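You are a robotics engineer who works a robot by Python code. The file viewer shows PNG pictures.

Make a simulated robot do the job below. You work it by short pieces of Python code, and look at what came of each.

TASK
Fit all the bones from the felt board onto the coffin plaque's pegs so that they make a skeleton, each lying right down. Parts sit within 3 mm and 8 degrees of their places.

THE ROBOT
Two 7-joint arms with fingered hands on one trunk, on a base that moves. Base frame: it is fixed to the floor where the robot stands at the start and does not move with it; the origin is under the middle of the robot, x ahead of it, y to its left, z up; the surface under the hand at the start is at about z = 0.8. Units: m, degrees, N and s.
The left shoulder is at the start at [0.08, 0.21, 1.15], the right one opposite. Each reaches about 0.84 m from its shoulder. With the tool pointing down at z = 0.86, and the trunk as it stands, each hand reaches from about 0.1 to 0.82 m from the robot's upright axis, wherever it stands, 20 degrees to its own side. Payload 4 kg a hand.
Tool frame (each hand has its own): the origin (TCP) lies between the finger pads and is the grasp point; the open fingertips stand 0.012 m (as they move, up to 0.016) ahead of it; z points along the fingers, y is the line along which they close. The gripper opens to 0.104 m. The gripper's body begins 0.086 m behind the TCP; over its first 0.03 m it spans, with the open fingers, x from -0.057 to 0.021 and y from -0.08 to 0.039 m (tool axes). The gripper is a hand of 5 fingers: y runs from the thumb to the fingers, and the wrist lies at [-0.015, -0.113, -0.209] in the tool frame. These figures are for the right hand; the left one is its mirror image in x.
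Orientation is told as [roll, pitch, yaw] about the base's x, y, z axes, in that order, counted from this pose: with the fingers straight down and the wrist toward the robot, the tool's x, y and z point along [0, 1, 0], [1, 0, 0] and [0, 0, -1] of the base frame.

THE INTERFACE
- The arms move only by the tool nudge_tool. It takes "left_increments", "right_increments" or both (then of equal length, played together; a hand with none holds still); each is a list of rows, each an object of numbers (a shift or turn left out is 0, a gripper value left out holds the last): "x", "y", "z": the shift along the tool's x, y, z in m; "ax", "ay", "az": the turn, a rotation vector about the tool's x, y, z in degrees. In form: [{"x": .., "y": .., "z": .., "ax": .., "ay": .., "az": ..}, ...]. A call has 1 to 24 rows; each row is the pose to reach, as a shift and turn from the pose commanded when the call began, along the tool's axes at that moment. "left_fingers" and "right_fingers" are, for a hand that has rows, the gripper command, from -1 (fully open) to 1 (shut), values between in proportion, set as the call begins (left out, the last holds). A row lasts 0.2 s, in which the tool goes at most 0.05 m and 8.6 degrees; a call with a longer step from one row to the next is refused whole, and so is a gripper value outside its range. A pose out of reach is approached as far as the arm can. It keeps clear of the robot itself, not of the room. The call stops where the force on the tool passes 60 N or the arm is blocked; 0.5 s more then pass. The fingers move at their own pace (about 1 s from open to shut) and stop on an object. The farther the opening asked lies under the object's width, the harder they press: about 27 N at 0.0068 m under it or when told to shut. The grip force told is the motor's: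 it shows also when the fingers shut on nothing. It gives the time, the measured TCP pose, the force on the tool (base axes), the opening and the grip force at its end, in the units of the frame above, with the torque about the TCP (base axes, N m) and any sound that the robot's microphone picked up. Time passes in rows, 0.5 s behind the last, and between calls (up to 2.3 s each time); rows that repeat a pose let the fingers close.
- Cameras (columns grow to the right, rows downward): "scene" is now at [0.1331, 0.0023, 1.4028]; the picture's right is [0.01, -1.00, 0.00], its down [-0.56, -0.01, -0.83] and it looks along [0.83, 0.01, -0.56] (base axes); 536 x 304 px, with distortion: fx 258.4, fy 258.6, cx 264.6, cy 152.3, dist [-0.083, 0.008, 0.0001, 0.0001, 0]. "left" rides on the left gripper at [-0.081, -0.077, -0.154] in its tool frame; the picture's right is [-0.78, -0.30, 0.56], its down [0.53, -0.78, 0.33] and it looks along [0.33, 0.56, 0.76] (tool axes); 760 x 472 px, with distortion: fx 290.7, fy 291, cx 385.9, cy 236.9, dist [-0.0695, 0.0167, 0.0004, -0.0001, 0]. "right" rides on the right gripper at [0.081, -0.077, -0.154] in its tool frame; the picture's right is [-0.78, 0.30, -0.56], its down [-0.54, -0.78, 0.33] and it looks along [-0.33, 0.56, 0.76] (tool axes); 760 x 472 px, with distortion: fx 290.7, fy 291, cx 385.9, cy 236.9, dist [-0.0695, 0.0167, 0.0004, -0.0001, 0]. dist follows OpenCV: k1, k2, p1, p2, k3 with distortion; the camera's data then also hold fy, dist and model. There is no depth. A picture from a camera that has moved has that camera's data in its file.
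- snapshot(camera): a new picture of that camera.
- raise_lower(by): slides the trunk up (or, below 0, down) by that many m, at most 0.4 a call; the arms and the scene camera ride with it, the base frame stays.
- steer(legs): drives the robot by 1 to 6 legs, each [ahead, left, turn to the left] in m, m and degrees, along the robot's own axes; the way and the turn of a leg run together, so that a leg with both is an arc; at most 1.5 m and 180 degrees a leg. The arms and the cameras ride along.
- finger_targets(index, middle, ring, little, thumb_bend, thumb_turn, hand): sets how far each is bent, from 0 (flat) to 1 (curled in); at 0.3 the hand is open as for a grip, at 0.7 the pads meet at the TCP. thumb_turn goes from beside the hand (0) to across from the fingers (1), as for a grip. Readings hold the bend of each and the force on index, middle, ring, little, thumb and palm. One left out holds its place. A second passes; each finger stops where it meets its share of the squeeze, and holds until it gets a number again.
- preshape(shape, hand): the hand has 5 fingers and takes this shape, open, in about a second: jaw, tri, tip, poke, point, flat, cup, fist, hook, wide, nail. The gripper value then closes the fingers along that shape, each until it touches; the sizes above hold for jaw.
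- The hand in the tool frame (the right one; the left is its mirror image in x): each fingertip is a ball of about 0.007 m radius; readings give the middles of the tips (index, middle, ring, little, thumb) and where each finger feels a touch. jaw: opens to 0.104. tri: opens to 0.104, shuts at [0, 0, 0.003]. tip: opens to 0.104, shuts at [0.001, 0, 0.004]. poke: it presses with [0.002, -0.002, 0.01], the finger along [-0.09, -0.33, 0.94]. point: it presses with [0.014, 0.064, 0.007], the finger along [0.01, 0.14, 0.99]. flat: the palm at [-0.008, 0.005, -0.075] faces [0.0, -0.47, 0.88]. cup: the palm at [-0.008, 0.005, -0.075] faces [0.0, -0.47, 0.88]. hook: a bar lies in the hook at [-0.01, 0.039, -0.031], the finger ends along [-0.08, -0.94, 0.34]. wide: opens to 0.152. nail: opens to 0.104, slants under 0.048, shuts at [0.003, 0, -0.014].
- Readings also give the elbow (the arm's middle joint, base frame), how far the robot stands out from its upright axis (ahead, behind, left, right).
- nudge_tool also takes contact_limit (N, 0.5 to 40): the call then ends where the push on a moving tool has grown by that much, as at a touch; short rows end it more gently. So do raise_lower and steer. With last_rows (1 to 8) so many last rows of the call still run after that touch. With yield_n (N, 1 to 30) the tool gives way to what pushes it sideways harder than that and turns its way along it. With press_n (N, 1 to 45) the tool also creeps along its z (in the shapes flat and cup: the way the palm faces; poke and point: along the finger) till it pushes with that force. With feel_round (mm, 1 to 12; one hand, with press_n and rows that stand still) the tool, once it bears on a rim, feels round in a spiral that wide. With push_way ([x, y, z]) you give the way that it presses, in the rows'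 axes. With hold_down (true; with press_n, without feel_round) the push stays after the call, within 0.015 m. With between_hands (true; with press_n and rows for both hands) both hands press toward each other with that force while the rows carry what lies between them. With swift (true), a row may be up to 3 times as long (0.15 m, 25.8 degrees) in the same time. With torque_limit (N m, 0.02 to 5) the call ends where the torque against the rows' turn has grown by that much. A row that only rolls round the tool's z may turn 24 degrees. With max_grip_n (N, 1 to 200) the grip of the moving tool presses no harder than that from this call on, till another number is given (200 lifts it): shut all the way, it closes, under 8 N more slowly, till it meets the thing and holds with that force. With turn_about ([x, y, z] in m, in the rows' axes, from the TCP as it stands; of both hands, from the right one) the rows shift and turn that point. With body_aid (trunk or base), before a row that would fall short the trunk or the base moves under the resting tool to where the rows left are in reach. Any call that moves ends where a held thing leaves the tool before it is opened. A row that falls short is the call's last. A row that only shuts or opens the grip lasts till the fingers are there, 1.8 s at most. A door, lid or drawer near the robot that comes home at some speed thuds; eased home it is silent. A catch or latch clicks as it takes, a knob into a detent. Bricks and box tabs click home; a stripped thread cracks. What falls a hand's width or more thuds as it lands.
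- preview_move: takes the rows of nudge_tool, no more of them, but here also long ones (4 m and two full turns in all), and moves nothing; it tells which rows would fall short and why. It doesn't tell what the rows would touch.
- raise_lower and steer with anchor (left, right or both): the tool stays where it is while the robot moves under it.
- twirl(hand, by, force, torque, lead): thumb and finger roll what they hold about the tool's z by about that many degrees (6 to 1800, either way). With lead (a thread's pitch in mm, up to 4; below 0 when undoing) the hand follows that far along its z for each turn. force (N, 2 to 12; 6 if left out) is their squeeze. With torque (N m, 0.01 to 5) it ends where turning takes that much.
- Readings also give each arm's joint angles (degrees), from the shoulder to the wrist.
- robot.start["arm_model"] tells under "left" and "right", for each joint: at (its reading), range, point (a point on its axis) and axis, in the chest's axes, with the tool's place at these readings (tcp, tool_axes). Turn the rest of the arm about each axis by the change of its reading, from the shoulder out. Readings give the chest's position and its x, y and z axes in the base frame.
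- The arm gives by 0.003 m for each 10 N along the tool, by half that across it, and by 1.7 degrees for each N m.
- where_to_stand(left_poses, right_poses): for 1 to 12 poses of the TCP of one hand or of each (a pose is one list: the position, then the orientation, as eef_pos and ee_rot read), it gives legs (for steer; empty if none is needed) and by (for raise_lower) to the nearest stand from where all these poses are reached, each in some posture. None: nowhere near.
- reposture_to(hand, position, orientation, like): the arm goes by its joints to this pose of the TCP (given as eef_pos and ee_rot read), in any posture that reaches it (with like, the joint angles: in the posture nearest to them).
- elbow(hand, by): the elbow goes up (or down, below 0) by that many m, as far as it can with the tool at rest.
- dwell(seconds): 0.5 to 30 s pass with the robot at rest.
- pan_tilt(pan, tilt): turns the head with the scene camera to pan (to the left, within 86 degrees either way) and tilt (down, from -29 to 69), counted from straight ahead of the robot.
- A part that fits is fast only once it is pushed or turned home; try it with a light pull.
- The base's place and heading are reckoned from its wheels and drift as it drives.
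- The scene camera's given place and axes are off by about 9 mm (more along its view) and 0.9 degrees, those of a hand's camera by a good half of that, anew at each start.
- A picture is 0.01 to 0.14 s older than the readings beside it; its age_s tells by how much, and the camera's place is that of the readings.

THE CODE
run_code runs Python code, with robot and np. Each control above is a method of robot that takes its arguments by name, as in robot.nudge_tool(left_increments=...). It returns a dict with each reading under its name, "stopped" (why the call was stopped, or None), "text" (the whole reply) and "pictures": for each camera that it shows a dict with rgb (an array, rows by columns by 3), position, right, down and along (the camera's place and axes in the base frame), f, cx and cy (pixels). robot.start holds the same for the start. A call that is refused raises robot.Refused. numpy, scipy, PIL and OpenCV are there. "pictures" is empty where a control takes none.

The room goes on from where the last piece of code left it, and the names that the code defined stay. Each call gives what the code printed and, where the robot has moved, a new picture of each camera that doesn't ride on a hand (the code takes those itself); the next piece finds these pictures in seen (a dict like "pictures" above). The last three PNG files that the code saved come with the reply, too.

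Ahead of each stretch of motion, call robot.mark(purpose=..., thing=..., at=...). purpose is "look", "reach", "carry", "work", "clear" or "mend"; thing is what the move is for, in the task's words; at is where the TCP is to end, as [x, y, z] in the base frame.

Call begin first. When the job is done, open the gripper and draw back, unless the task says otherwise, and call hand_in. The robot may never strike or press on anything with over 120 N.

Request:
begin()

```text
The code runs in /workdir/runs/start0.
clock: 0.0
left_eef_pos: [0.4253, 0.25, 1.1083]
left_ee_rot: [0.0, 0.0, 0.1]
left_ft_force: [0.1, 0.5, -0.5]
left_torque: [0.03, -0.02, -0.03]
left_finger_gap: 0.1037
left_grasp_force: 0.1
left_shape: jaw
left_bend: [0.3, 0.3, 0.3, 0.3, 0.3, 0.97]
left_finger forces: [0.0, 0.0, 0.0, 0.0, 0.0, 0.0]
left_fingertips: [[-0.0057, 0.0585, 0.0028], [0.011, 0.0589, 0.0043], [0.0282, 0.0602, -0.0001], [0.0433, 0.0563, -0.0187], [0.0002, -0.0592, 0.0026]]
left_joint angles: [54.6, 83.1, -39.4, 114.8, 71.3, -115.4, 42.0]
left_elbow: [0.24, 0.459, 1.0986]
right_eef_pos: [0.56, -0.1678, 1.049]
right_ee_rot: [0.1, 0.1, 0.0]
right_ft_force: [-0.6, -0.1, -0.5]
right_torque: [0.02, 0.01, -0.01]
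right_finger_gap: 0.1035
right_grasp_force: 0.2
right_shape: jaw
right_bend: [0.3, 0.3, 0.3, 0.3, 0.3, 0.97]
right_finger forces: [0.0, 0.0, 0.0, 0.0, 0.0, 0.0]
right_fingertips: [[0.0056, 0.0579, 0.0028], [-0.0113, 0.0584, 0.0039], [-0.0282, 0.059, 0.0], [-0.0439, 0.057, -0.0195], [-0.0001, -0.0592, 0.0019]]
right_joint angles: [9.3, 61.8, -17.9, 93.8, 14.3, -115.4, 15.4]
right_elbow: [0.3303, -0.2561, 0.9919]
trunk travel left (down, up): [-0.525, 0.315]
robot x, y, heading: [0.0, -0.0016, 0.0]
stands out: [0.636, 0.27, 0.537, 0.315]
chest position: [0.0032, 0.0006, 1.1513]
chest axes: [[1.0, 0.0, -0.0028], [0.0, 1.0, -0.0006], [0.0028, 0.0006, 1.0]]
head pan, tilt: [0.8, 34.0]
at 0 s; pictures: scene
```

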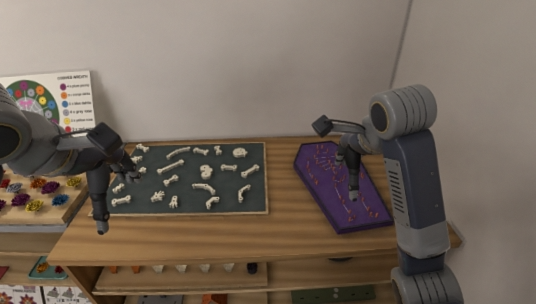

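```python
from PIL import Image
import cv2, pickle
print(robot.start.keys())
P={}
for c in ['scene','left','right']:
    r=robot.snapshot(camera=c)
    p=r['pictures'][c]; P[c]=p
    print(c,{k:v for k,v in p.items() if k!='rgb'})
    im=Image.fromarray(p['rgb'])
    im=im.resize((im.width*3,im.height*3) if c=='scene' else (im.width*2,im.height*2),Image.LANCZOS)
    im.save(f'{c}.png')
print(robot.start['arm_model'])
```

```text
dict_keys(['stopped', 'text', 'clock', 'left_eef_pos', 'left_ee_rot', 'left_ft_force', 'left_torque', 'left_finger_gap', 'left_grasp_force', 'left_shape', 'left_bend', 'left_finger forces', 'left_fingertips', 'left_joint angles', 'left_elbow', 'right_eef_pos', 'right_ee_rot', 'right_ft_force', 'right_torque', 'right_finger_gap', 'right_grasp_force', 'right_shape', 'right_bend', 'right_finger forces', 'right_fingertips', 'right_joint angles', 'right_elbow', 'trunk travel left (down, up)', 'robot x, y, heading', 'stands out', 'chest position', 'chest axes', 'head pan, tilt', 'pictures', 'arm_model'])
scene {'position': array([0.1331, 0.0023, 1.4028]), 'right': array([ 1.460e-02, -9.999e-01,  6.000e-04]), 'down': array([-0.561 , -0.0086, -0.8278]), 'along': array([ 0.8277,  0.0118, -0.5611]), 'f': 258.4, 'cx': 264.6, 'cy': 152.3, 'fy': 258.6, 'dist': array([-0.083 ,  0.008 ,  0.0001,  0.0001,  0.    ]), 'model': 'radial', 'age_s': 0.031}
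left {'position': array([0.35  , 0.1699, 1.263 ]), 'right': array([-0.2972, -0.7759, -0.5563]), 'down': array([-0.776 ,  0.5358, -0.3327]), 'along': array([ 0.5562,  0.3329, -0.7614]), 'f': 290.7, 'cx': 385.9, 'cy': 236.9, 'fy': 291.0, 'dist': array([-0.0695,  0.0167,  0.0004, -0.0001,  0.    ]), 'model': 'radial', 'age_s': 0.018}
right {'position': array([ 0.4831, -0.0859,  1.2022]), 'right': array([ 0.2965, -0.7758,  0.557 ]), 'down': array([-0.7772, -0.535 , -0.3314]), 'along': array([ 0.5551, -0.3346, -0.7615]), 'f': 290.7, 'cx': 385.9, 'cy': 236.9, 'fy': 291.0, 'dist': array([-0.0695,  0.0167,  0.0004, -0.0001,  0.    ]), 'model': 'radial', 'age_s': 0.04}
{'left': {'at': [54.61, 83.12, -39.39, 114.84, 71.34, -115.38, 42.03], 'range': [[-107.0, 107.0], [-66.0, 124.0], [-147.0, 147.0], [2.0, 147.0], [-164.0, 164.0], [-115.0, 115.0], [-172.0, 172.0]], 'point': [[0.0766, 0.2093, 0.0704], [0.0768, 0.2093, 0.0004], [0.1286, 0.2822, -0.0102], [0.238, 0.458, -0.0503], [0.2492, 0.3877, 0.0171], [0.3052, 0.2642, 0.1695], [0.3476, 0.2642, 0.1138]], 'axis': [[-0.0028, -0.0006, 1.0], [0.8153, -0.5791, 0.0019], [-0.5752, -0.8095, 0.1178], [0.5878, -0.5092, -0.6287], [-0.2747, 0.6054, -0.747], [-0.5329, -0.7425, -0.4058], [-0.6053, -0.0005, 0.796]], 'slides': [False, False, False, False, False, False, False], 'tcp': [0.4196, 0.2493, -0.0392], 'tool_axes': [[0.0, 1.0, 0.0007], [1.0, 0.0, 0.0044], [0.0044, 0.0007, -1.0]]}, 'right': {'at': [9.3, 61.79, -17.89, 93.77, 14.25, -115.44, 15.36], 'range': [[-107.0, 107.0], [-66.0, 124.0], [-147.0, 147.0], [2.0, 147.0], [-164.0, 164.0], [-115.0, 115.0], [-172.0, 172.0]], 'point': [[0.0766, -0.2107, 0.0702], [0.0768, -0.2107, 0.0002], [0.1552, -0.2235, -0.0422], [0.3283, -0.2579, -0.1577], [0.3518, -0.2325, -0.066], [0.4401, -0.1837, 0.1113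], [0.4825, -0.1837, 0.0556]], 'axis': [[0.0028, 0.0006, -1.0], [-0.1616, -0.9869, -0.001], [0.8709, -0.1422, -0.4704], [-0.0112, -0.9628, 0.2701], [0.433, 0.2388, 0.8692], [0.211, -0.9643, 0.1599], [0.6053, 0.0005, -0.796]], 'slides': [False, False, False, False, False, False, False], 'tcp': [0.5545, -0.1686, -0.0974], 'tool_axes': [[-0.0002, 1.0, 0.0005], [1.0, 0.0002, 0.0044], [0.0044, 0.0005, -1.0]]}}
at 0 s; pictures: scene.png, left.png, right.png
```

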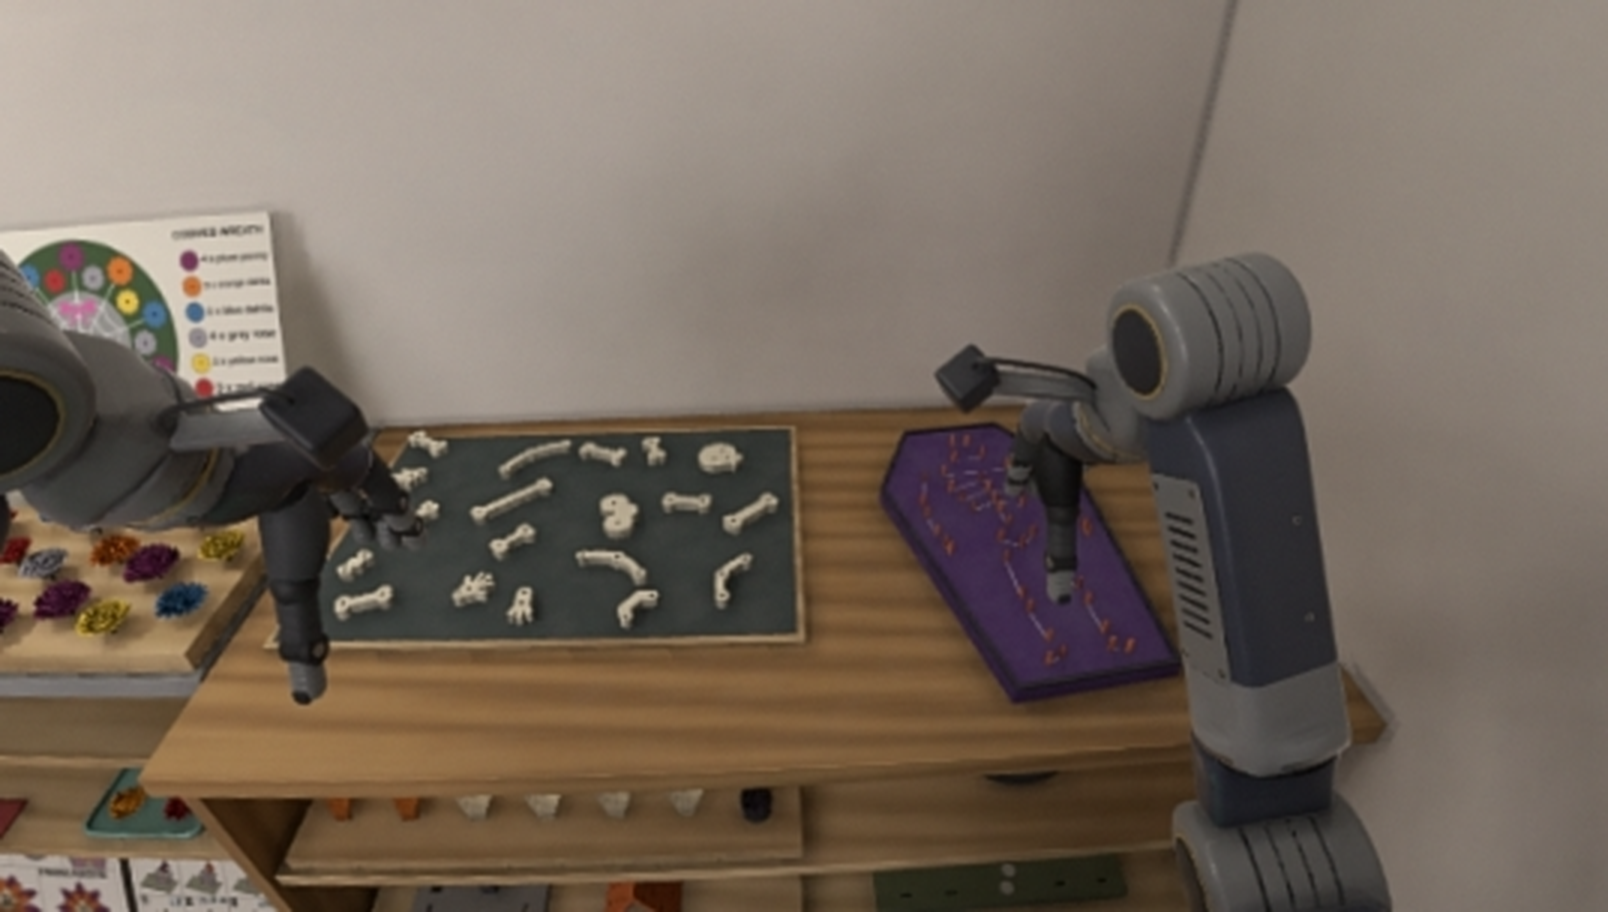

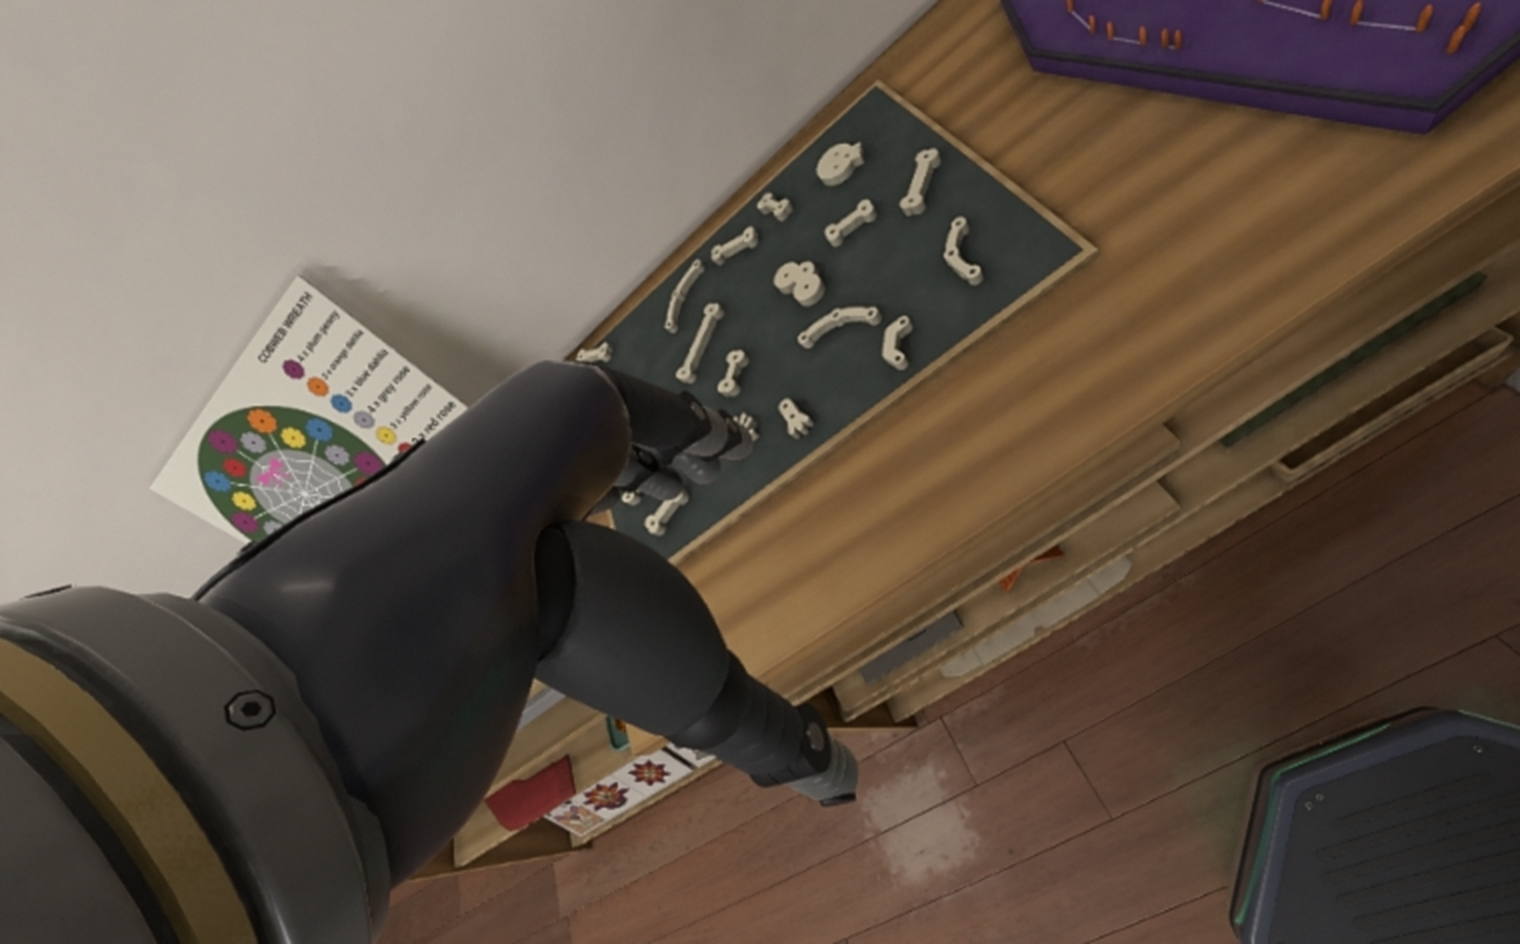

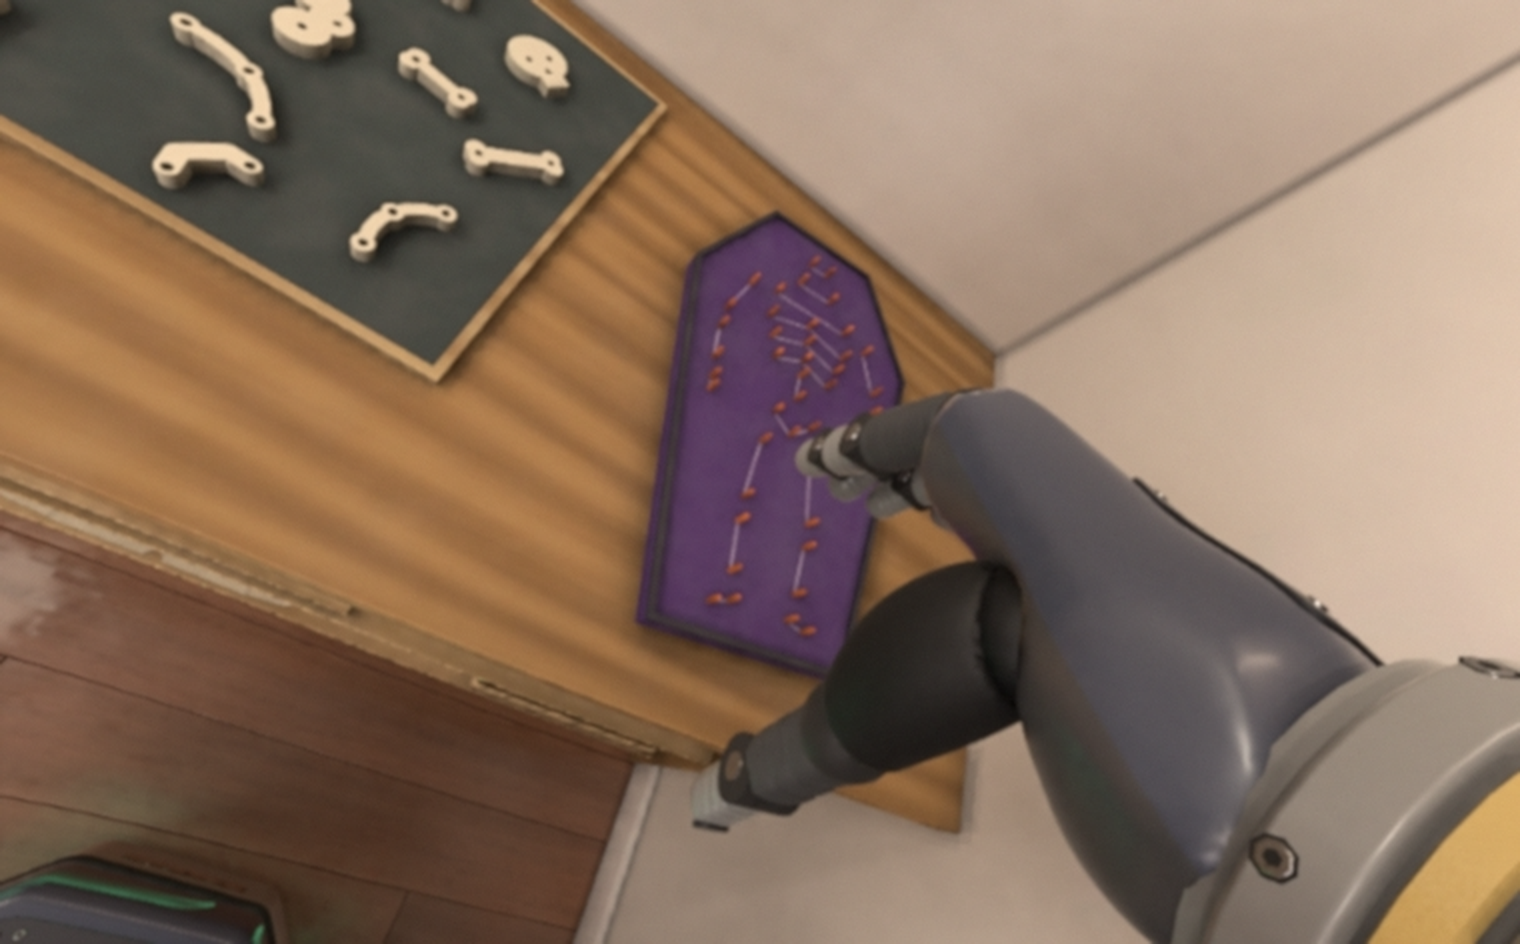

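```python
lib = r'''
import numpy as np, cv2, pickle
from PIL import Image, ImageDraw
from scipy.spatial.transform import Rotation as Rot
def camR(p):
    R=np.array([p['right'],p['down'],p['along']],float)
    u,s,vt=np.linalg.svd(R); return u@vt
def Kof(p): return np.array([[p['f'],0,p['cx']],[0,p.get('fy',p['f']),p['cy']],[0,0,1.]])
def proj(p,X):
    X=np.asarray(X,float); sh=X.shape[:-1]
    c=(X.reshape(-1,3)-p['position'])@camR(p).T
    z=np.maximum(c[:,2],1e-4)
    x=c[:,0]/z; y=c[:,1]/z; k1,k2,p1,p2,k3=p['dist']
    r2=x*x+y*y; d=1+k1*r2+k2*r2*r2+k3*r2**3
    xd=x*d+2*p1*x*y+p2*(r2+2*x*x); yd=y*d+p1*(r2+2*y*y)+2*p2*x*y
    uv=np.stack([p['f']*xd+p['cx'],p.get('fy',p['f'])*yd+p['cy']],-1)
    uv[(c[:,2]<1e-3)|(r2>4)]=-1e4
    return uv.reshape(sh+(2,))
def ray(p,uv):
    uv=np.asarray(uv,float); sh=uv.shape[:-1]
    n=cv2.undistortPointsIter(uv.reshape(-1,1,2),Kof(p),np.array(p['dist'],float),None,None,(3,50,1e-10)).reshape(-1,2)
    d=np.c_[n,np.ones(len(n))]@camR(p)
    d/=np.linalg.norm(d,axis=1)[:,None]
    return d.reshape(sh+(3,))
def onz(p,uv,z):
    d=ray(p,uv); t=(z-p['position'][2])/d[...,2]
    return p['position']+d*t[...,None]
def tri(ps,uvs):
    A=np.zeros((3,3));b=np.zeros(3)
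    for p,uv in zip(ps,uvs):
        d=ray(p,uv); M=np.eye(3)-np.outer(d,d); A+=M;b+=M@p['position']
    X=np.linalg.solve(A,b)
    return X,[np.round(proj(p,X)-uv,2) for p,uv in zip(ps,uvs)]
def ortho(p,x0,x1,y0,y1,z,res=0.0005,interp=cv2.INTER_CUBIC):
    # up = +x, left = +y
    xs=np.arange(x1,x0,-res); ys=np.arange(y1,y0,-res)
    X,Y=np.meshgrid(xs,ys,indexing='ij')
    uv=proj(p,np.stack([X,Y,np.full_like(X,z)],-1)).astype(np.float32)
    return cv2.remap(p['rgb'],uv[...,0],uv[...,1],interp)
def grid(img,x0,x1,y0,y1,res,step=0.05,col=(0,255,255)):
    im=Image.fromarray(img); d=ImageDraw.Draw(im)
    for x in np.arange(np.ceil(x0/step)*step,x1,step):
        r=(x1-x)/res; d.line([(0,r),(10,r)],fill=col); d.text((12,r-5),f'{x:.3f}',fill=col)
        for y in np.arange(np.ceil(y0/step)*step,y1,step):
            c=(y1-y)/res; d.line([(c-2,r),(c+2,r)],fill=col); d.line([(c,r-2),(c,r+2)],fill=col)
    for y in np.arange(np.ceil(y0/step)*step,y1,step):
        c=(y1-y)/res; d.line([(c,0),(c,10)],fill=col); d.text((c-12,12),f'{y:.3f}',fill=col)
    return im
def crop(p,u0,v0,u1,v1,s=6,name=None):
    im=Image.fromarray(p['rgb'][v0:v1,u0:u1]).resize(((u1-u0)*s,(v1-v0)*s),Image.BICUBIC)
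    if name: im.save(name)
    return im
R0=np.array([[0,1,0],[1,0,0],[0,0,-1.]]).T
def rpy2R(rpy): return Rot.from_euler('xyz',rpy,degrees=True).as_matrix()@R0
def R2rpy(R): return Rot.from_matrix(R@R0.T).as_euler('xyz',degrees=True)
'''
open('lib.py','w').write(lib); exec(lib)
# skull / corner triangulation
print(tri([P['scene'],P['left'],P['right']],[np.array([795,428])/3-1/3,np.array([877,82])/2-.25,np.array([666,106])/2-.25]))
print(tri([P['scene'],P['left'],P['right']],[np.array([804,640])/3-1/3,np.array([1097,249])/2-.25,np.array([436,379])/2-.25]))
a=(0.5,1.0,-0.15,0.55)
for c in ['left','scene']:
    grid(ortho(P[c],*a,0.81,0.0005),*a,0.0005).save(f'o_{c}.png')
a=(0.45,1.05,-0.55,0.25)
grid(ortho(P['right'],*a,0.82,0.0005),*a,0.0005).save(f'o_right.png')
```

```text
(array([1.17249854, 0.02133012, 0.75824794]), [array([-0.96, -0.55]), array([1.48, 0.73]), array([1.17, 0.16])])
(array([0.69338593, 0.00243085, 0.78898925]), [array([-0.61,  1.02]), array([ 3.13, -0.07]), array([ 1.27, -4.42])])
at 0 s; pictures: o_left.png, o_scene.png, o_right.png
```

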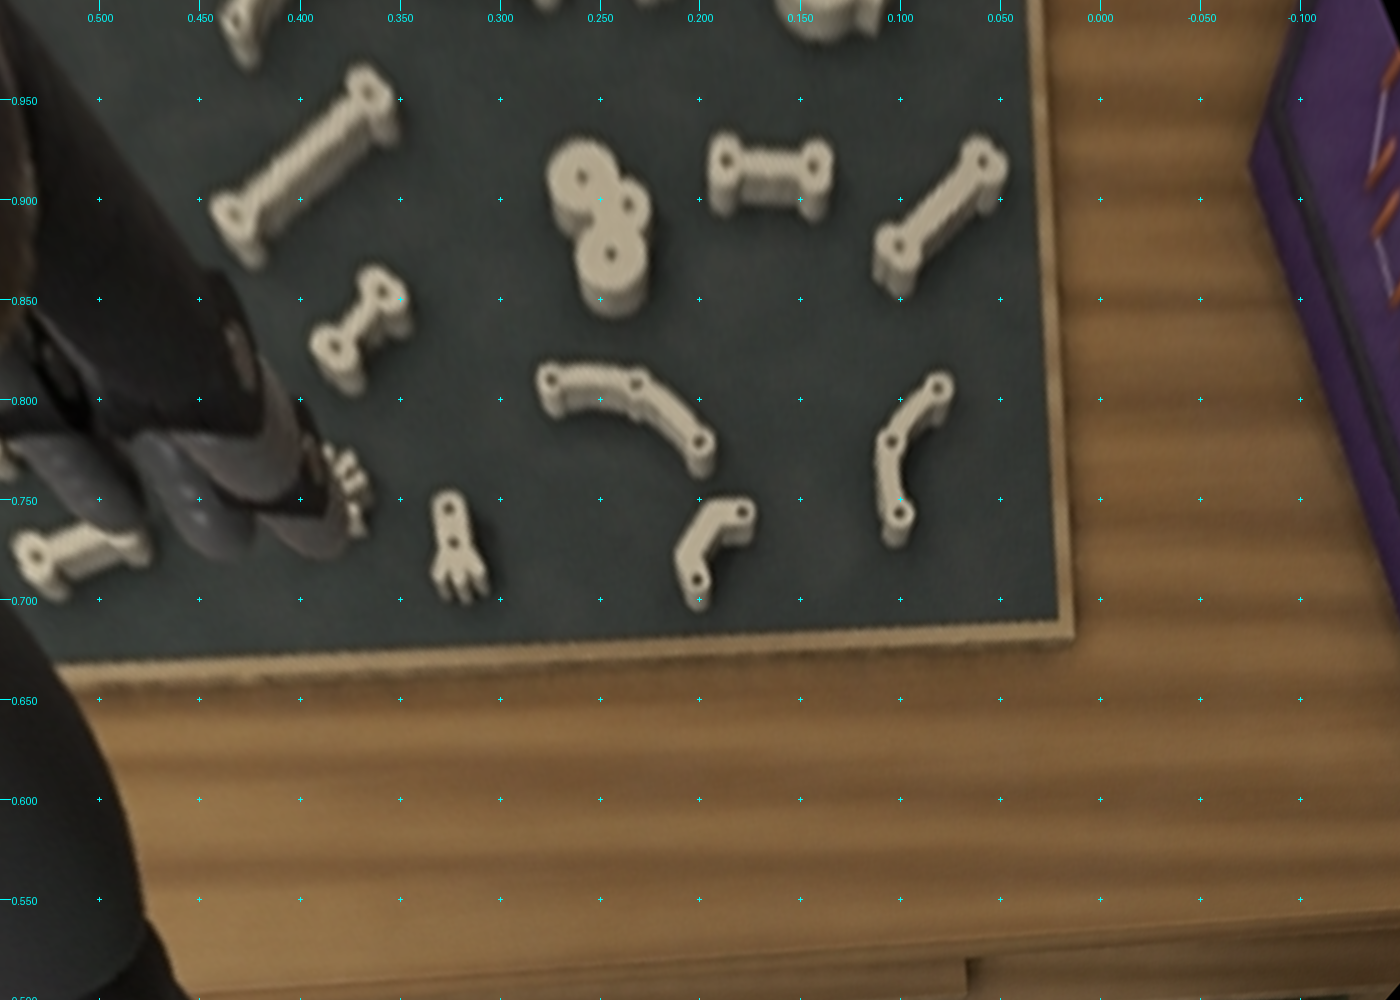

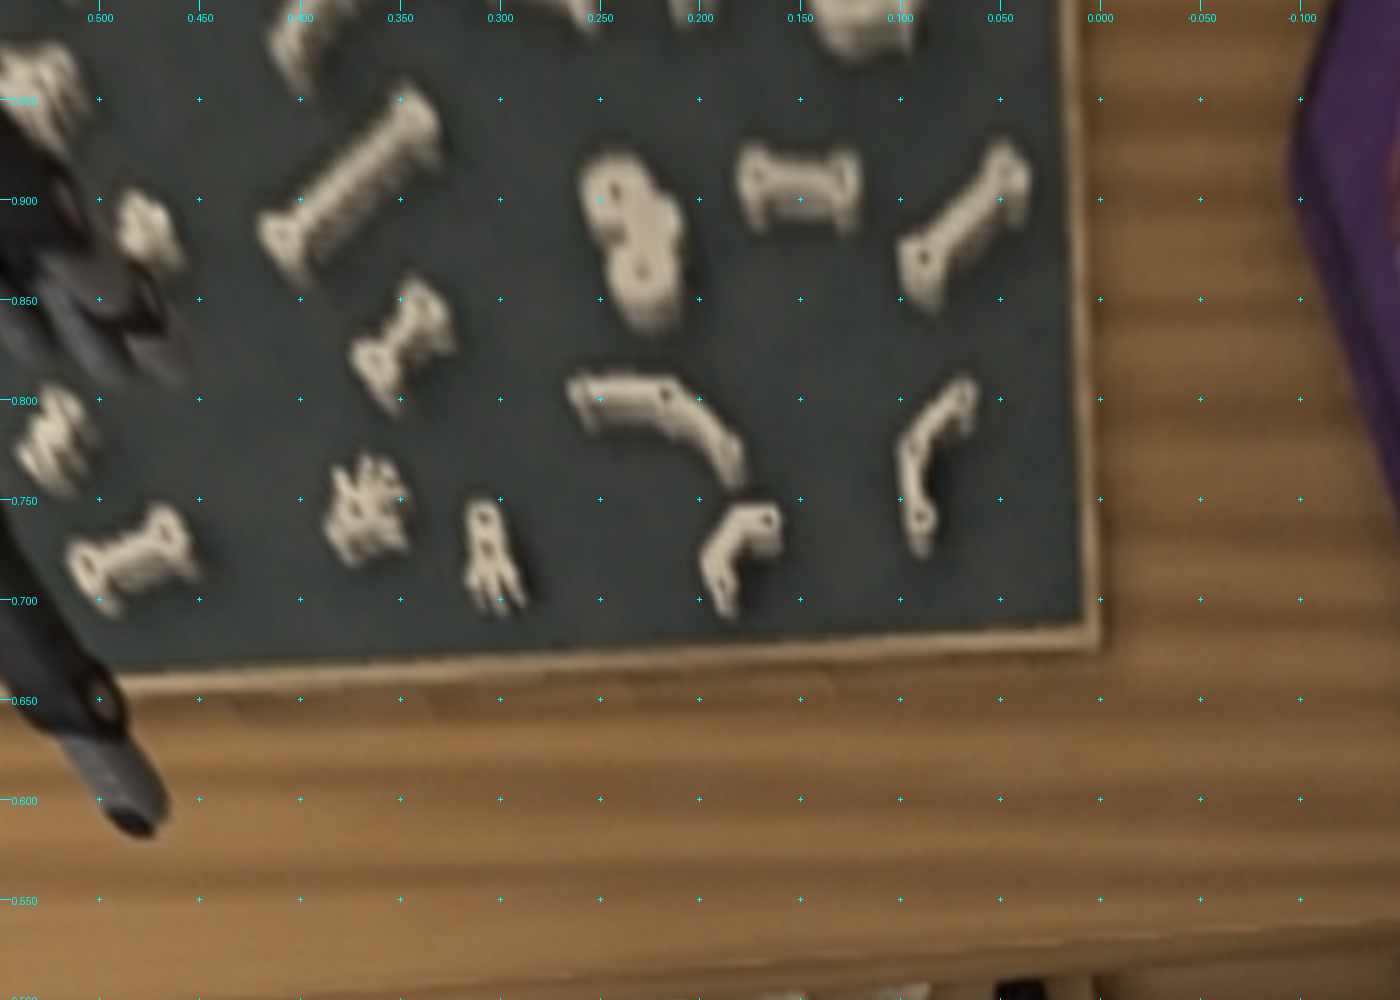

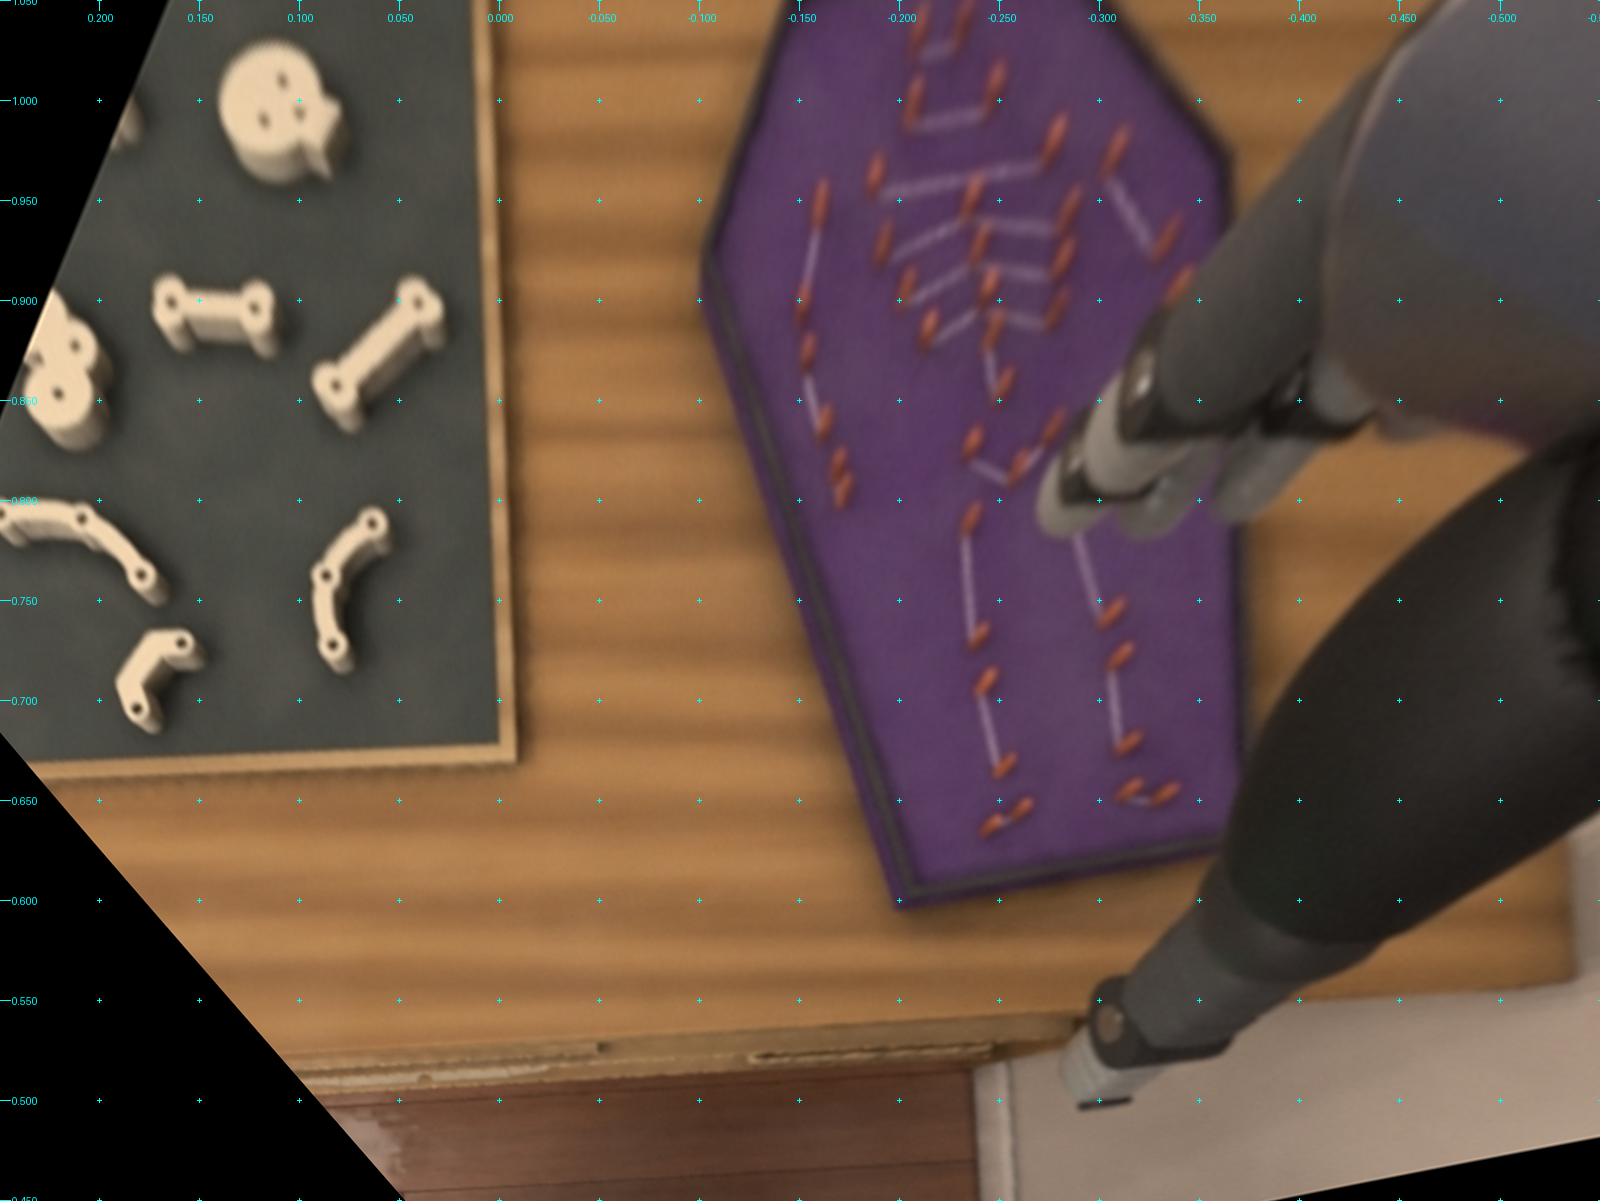

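```python
a=(0.6,1.2,-0.05,0.7)
for c in ['left','scene']:
    grid(ortho(P[c],*a,0.815,0.0005),*a,0.0005).save(f'o_{c}.png')
a=(0.55,1.2,-0.55,-0.0)
grid(np.hstack([ortho(P['right'],*a,0.815,0.0006),ortho(P['scene'],*a,0.815,0.0006)]),*a,0.0006).save(f'o_right.png')
```

```text
at 0 s; pictures: o_left.png, o_scene.png, o_right.png
```

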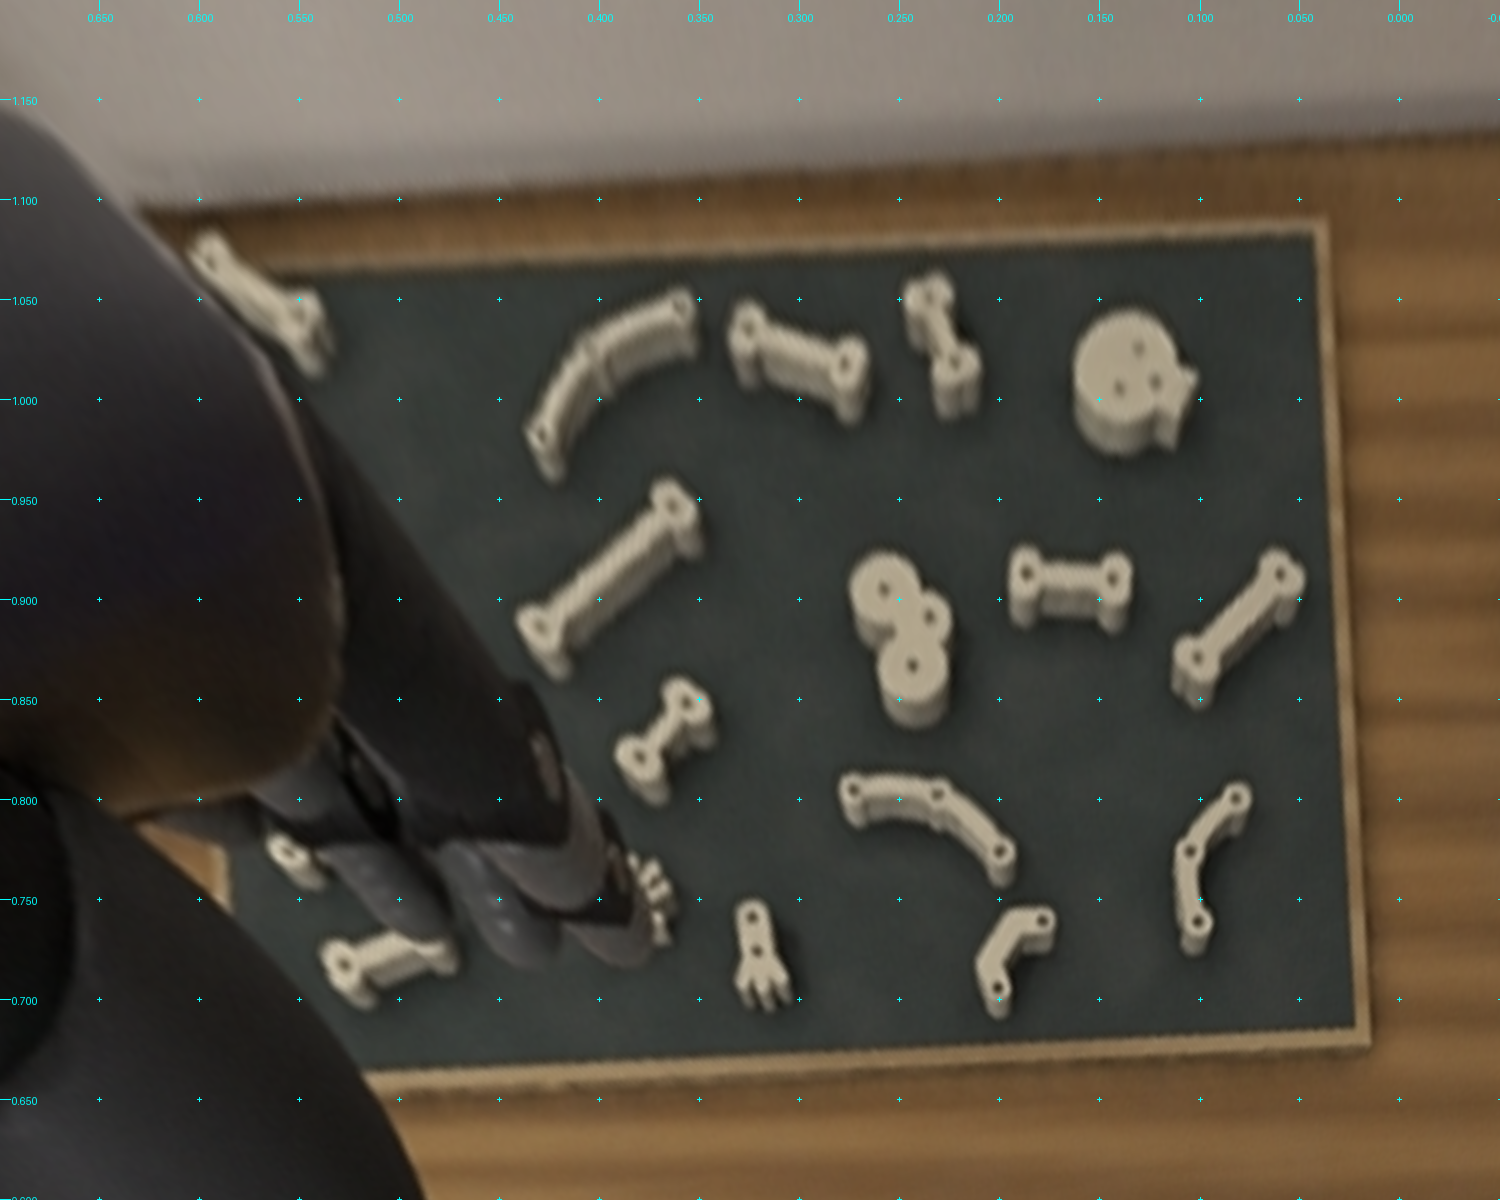

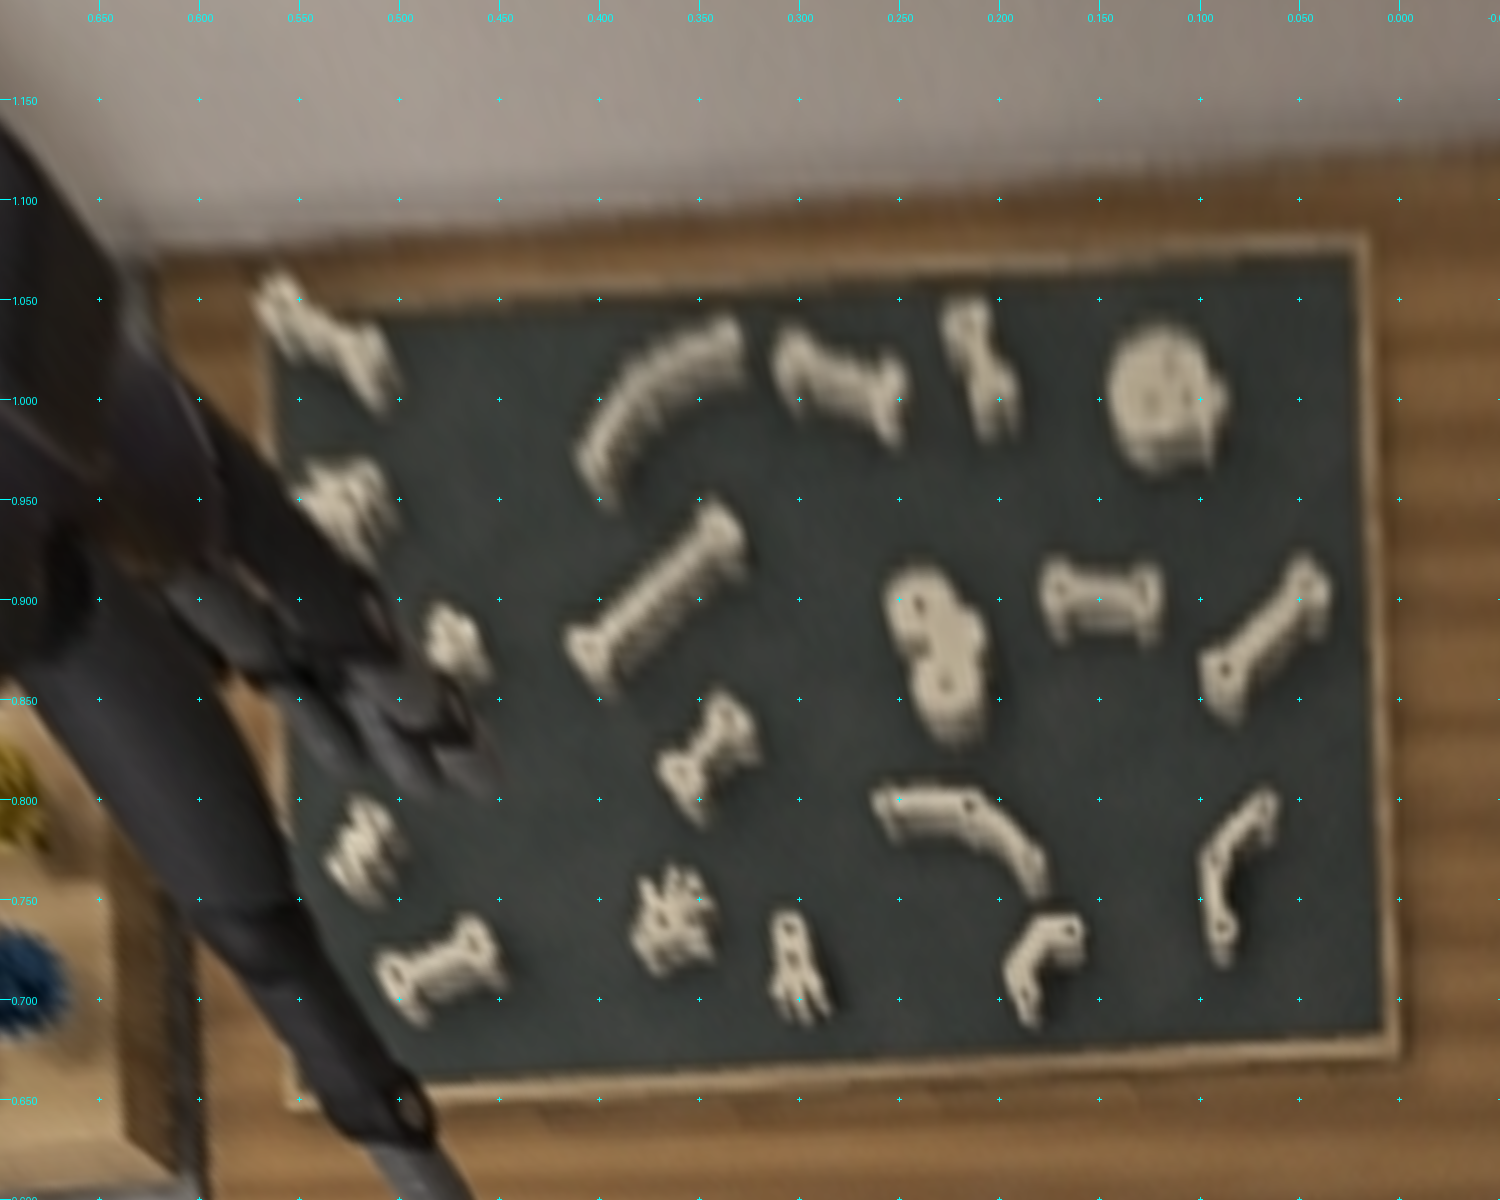

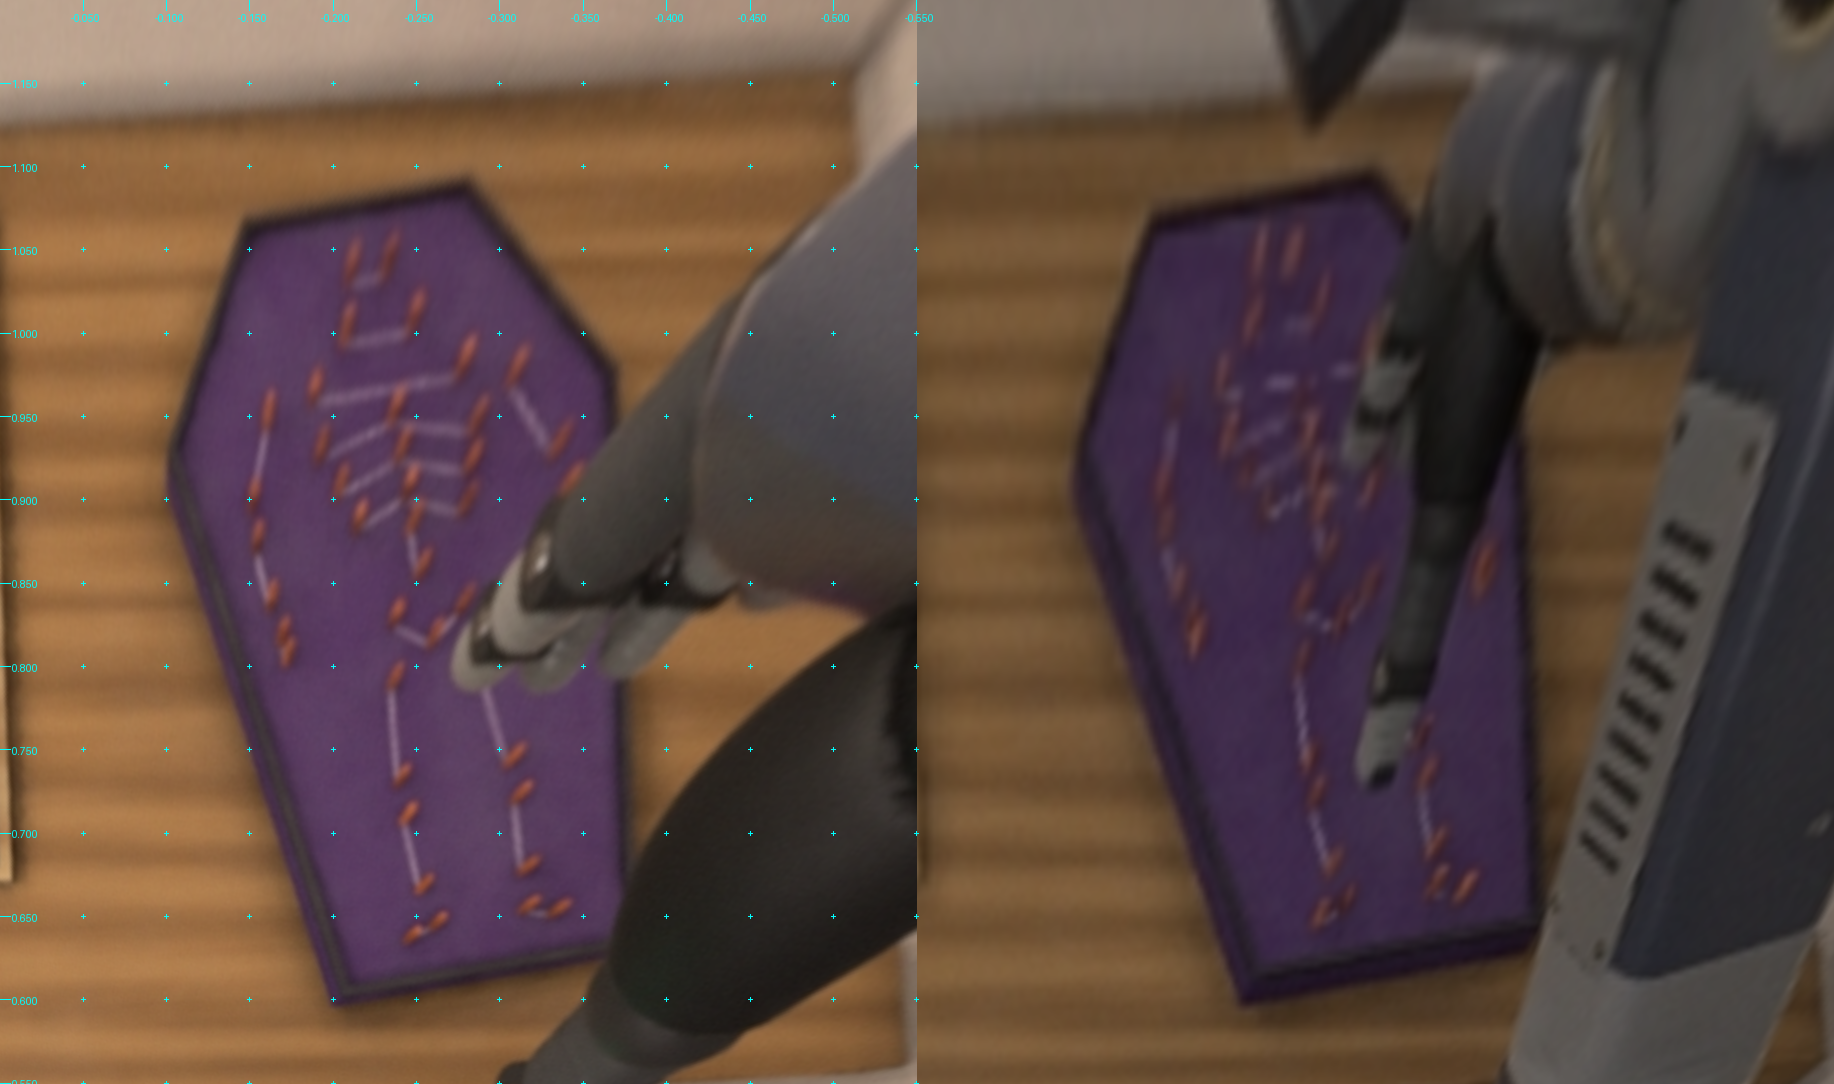

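```python
for z in [0.15,0.2,0.25,0.3,0.35]:
    print(z,'L',np.round(onz(P['left'],np.array([[1430,708],[1262,770],[1235,925],[1519,748]])/2,z)[:,:2],3).tolist(),'R',np.round(onz(P['right'],np.array([[80,858],[268,908],[0,885]])/2,z)[:,:2],3).tolist())
# cabinet floor line
print('floor L',np.round(onz(P['left'],np.array([[915,725],[1519,385],[590,848],[1280,475]])/2,0),3))
print('floor R',np.round(onz(P['right'],np.array([[635,765],[575,940],[0,515],[350,640]])/2,0),3))
print('edge',np.round(onz(P['scene'],np.array([[140,778],[1385,722],[1345,668],[375,430],[1010,408]])/3,0.8),3))
print('edge R',np.round(onz(P['right'],np.array([[0,455],[715,757],[960,832],[997,357]])/2,0.8),3))
crop(P['left'],380,150,760,472,4,'a.png'); crop(P['right'],0,200,500,472,3,'b.png')
print(robot.where_to_stand(right_poses=[[1.03,-0.22,0.83,0,0,0],[0.65,-0.3,0.83,0,0,0]]))
print(robot.where_to_stand(right_poses=[[1.03,-0.22,0.83,0,0,0],[1.03,0.2,0.83,0,0,0]]))
```

```text
0.15 L [[0.251, -0.097], [0.252, 0.115], [0.1, 0.255], [0.187, -0.138]] R [[0.251, 0.086], [0.251, -0.115], [0.218, 0.127]]
0.2 L [[0.256, -0.085], [0.256, 0.117], [0.111, 0.251], [0.195, -0.124]] R [[0.262, 0.078], [0.262, -0.113], [0.231, 0.117]]
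0.25 L [[0.26, -0.073], [0.261, 0.12], [0.122, 0.247], [0.202, -0.11]] R [[0.273, 0.07], [0.273, -0.112], [0.243, 0.106]]
0.3 L [[0.265, -0.061], [0.265, 0.122], [0.134, 0.244], [0.209, -0.096]] R [[0.284, 0.062], [0.284, -0.11], [0.256, 0.096]]
0.35 L [[0.269, -0.049], [0.269, 0.125], [0.145, 0.24], [0.216, -0.083]] R [[0.295, 0.053], [0.295, -0.109], [0.269, 0.086]]
floor L [[ 0.521  0.621  0.   ]
 [ 0.583 -0.54   0.   ]
 [ 0.565  1.648  0.   ]
 [ 0.63  -0.205  0.   ]]
floor R [[ 0.582 -0.562  0.   ]
 [ 0.287 -0.58   0.   ]
 [ 0.538  0.472  0.   ]
 [ 0.578  0.     0.   ]]
edge [[ 0.497  0.598  0.8  ]
 [ 0.578 -0.559  0.8  ]
 [ 0.645 -0.556  0.8  ]
 [ 1.085  0.644  0.8  ]
 [ 1.162 -0.316  0.8  ]]
edge R [[ 0.524  0.121  0.8  ]
 [ 0.541 -0.3    0.8  ]
 [ 0.565 -0.564  0.8  ]
 [ 1.185 -0.534  0.8  ]]
{'stopped': None, 'text': 'legs: [[0.225, -0.15, 0.0], [0.0, 0.0, 60.0]]\nby: 0.0', 'legs': [[0.225, -0.15, 0.0], [0.0, 0.0, 60.0]], 'by': 0.0, 'pictures': {}}
{'stopped': None, 'text': 'legs: [[0.225, 0.0, 0.0], [0.0, 0.0, 60.0]]\nby: -0.1', 'legs': [[0.225, 0.0, 0.0], [0.0, 0.0, 60.0]], 'by': -0.1, 'pictures': {}}
at 0 s; pictures: scene, a.png, b.png
```

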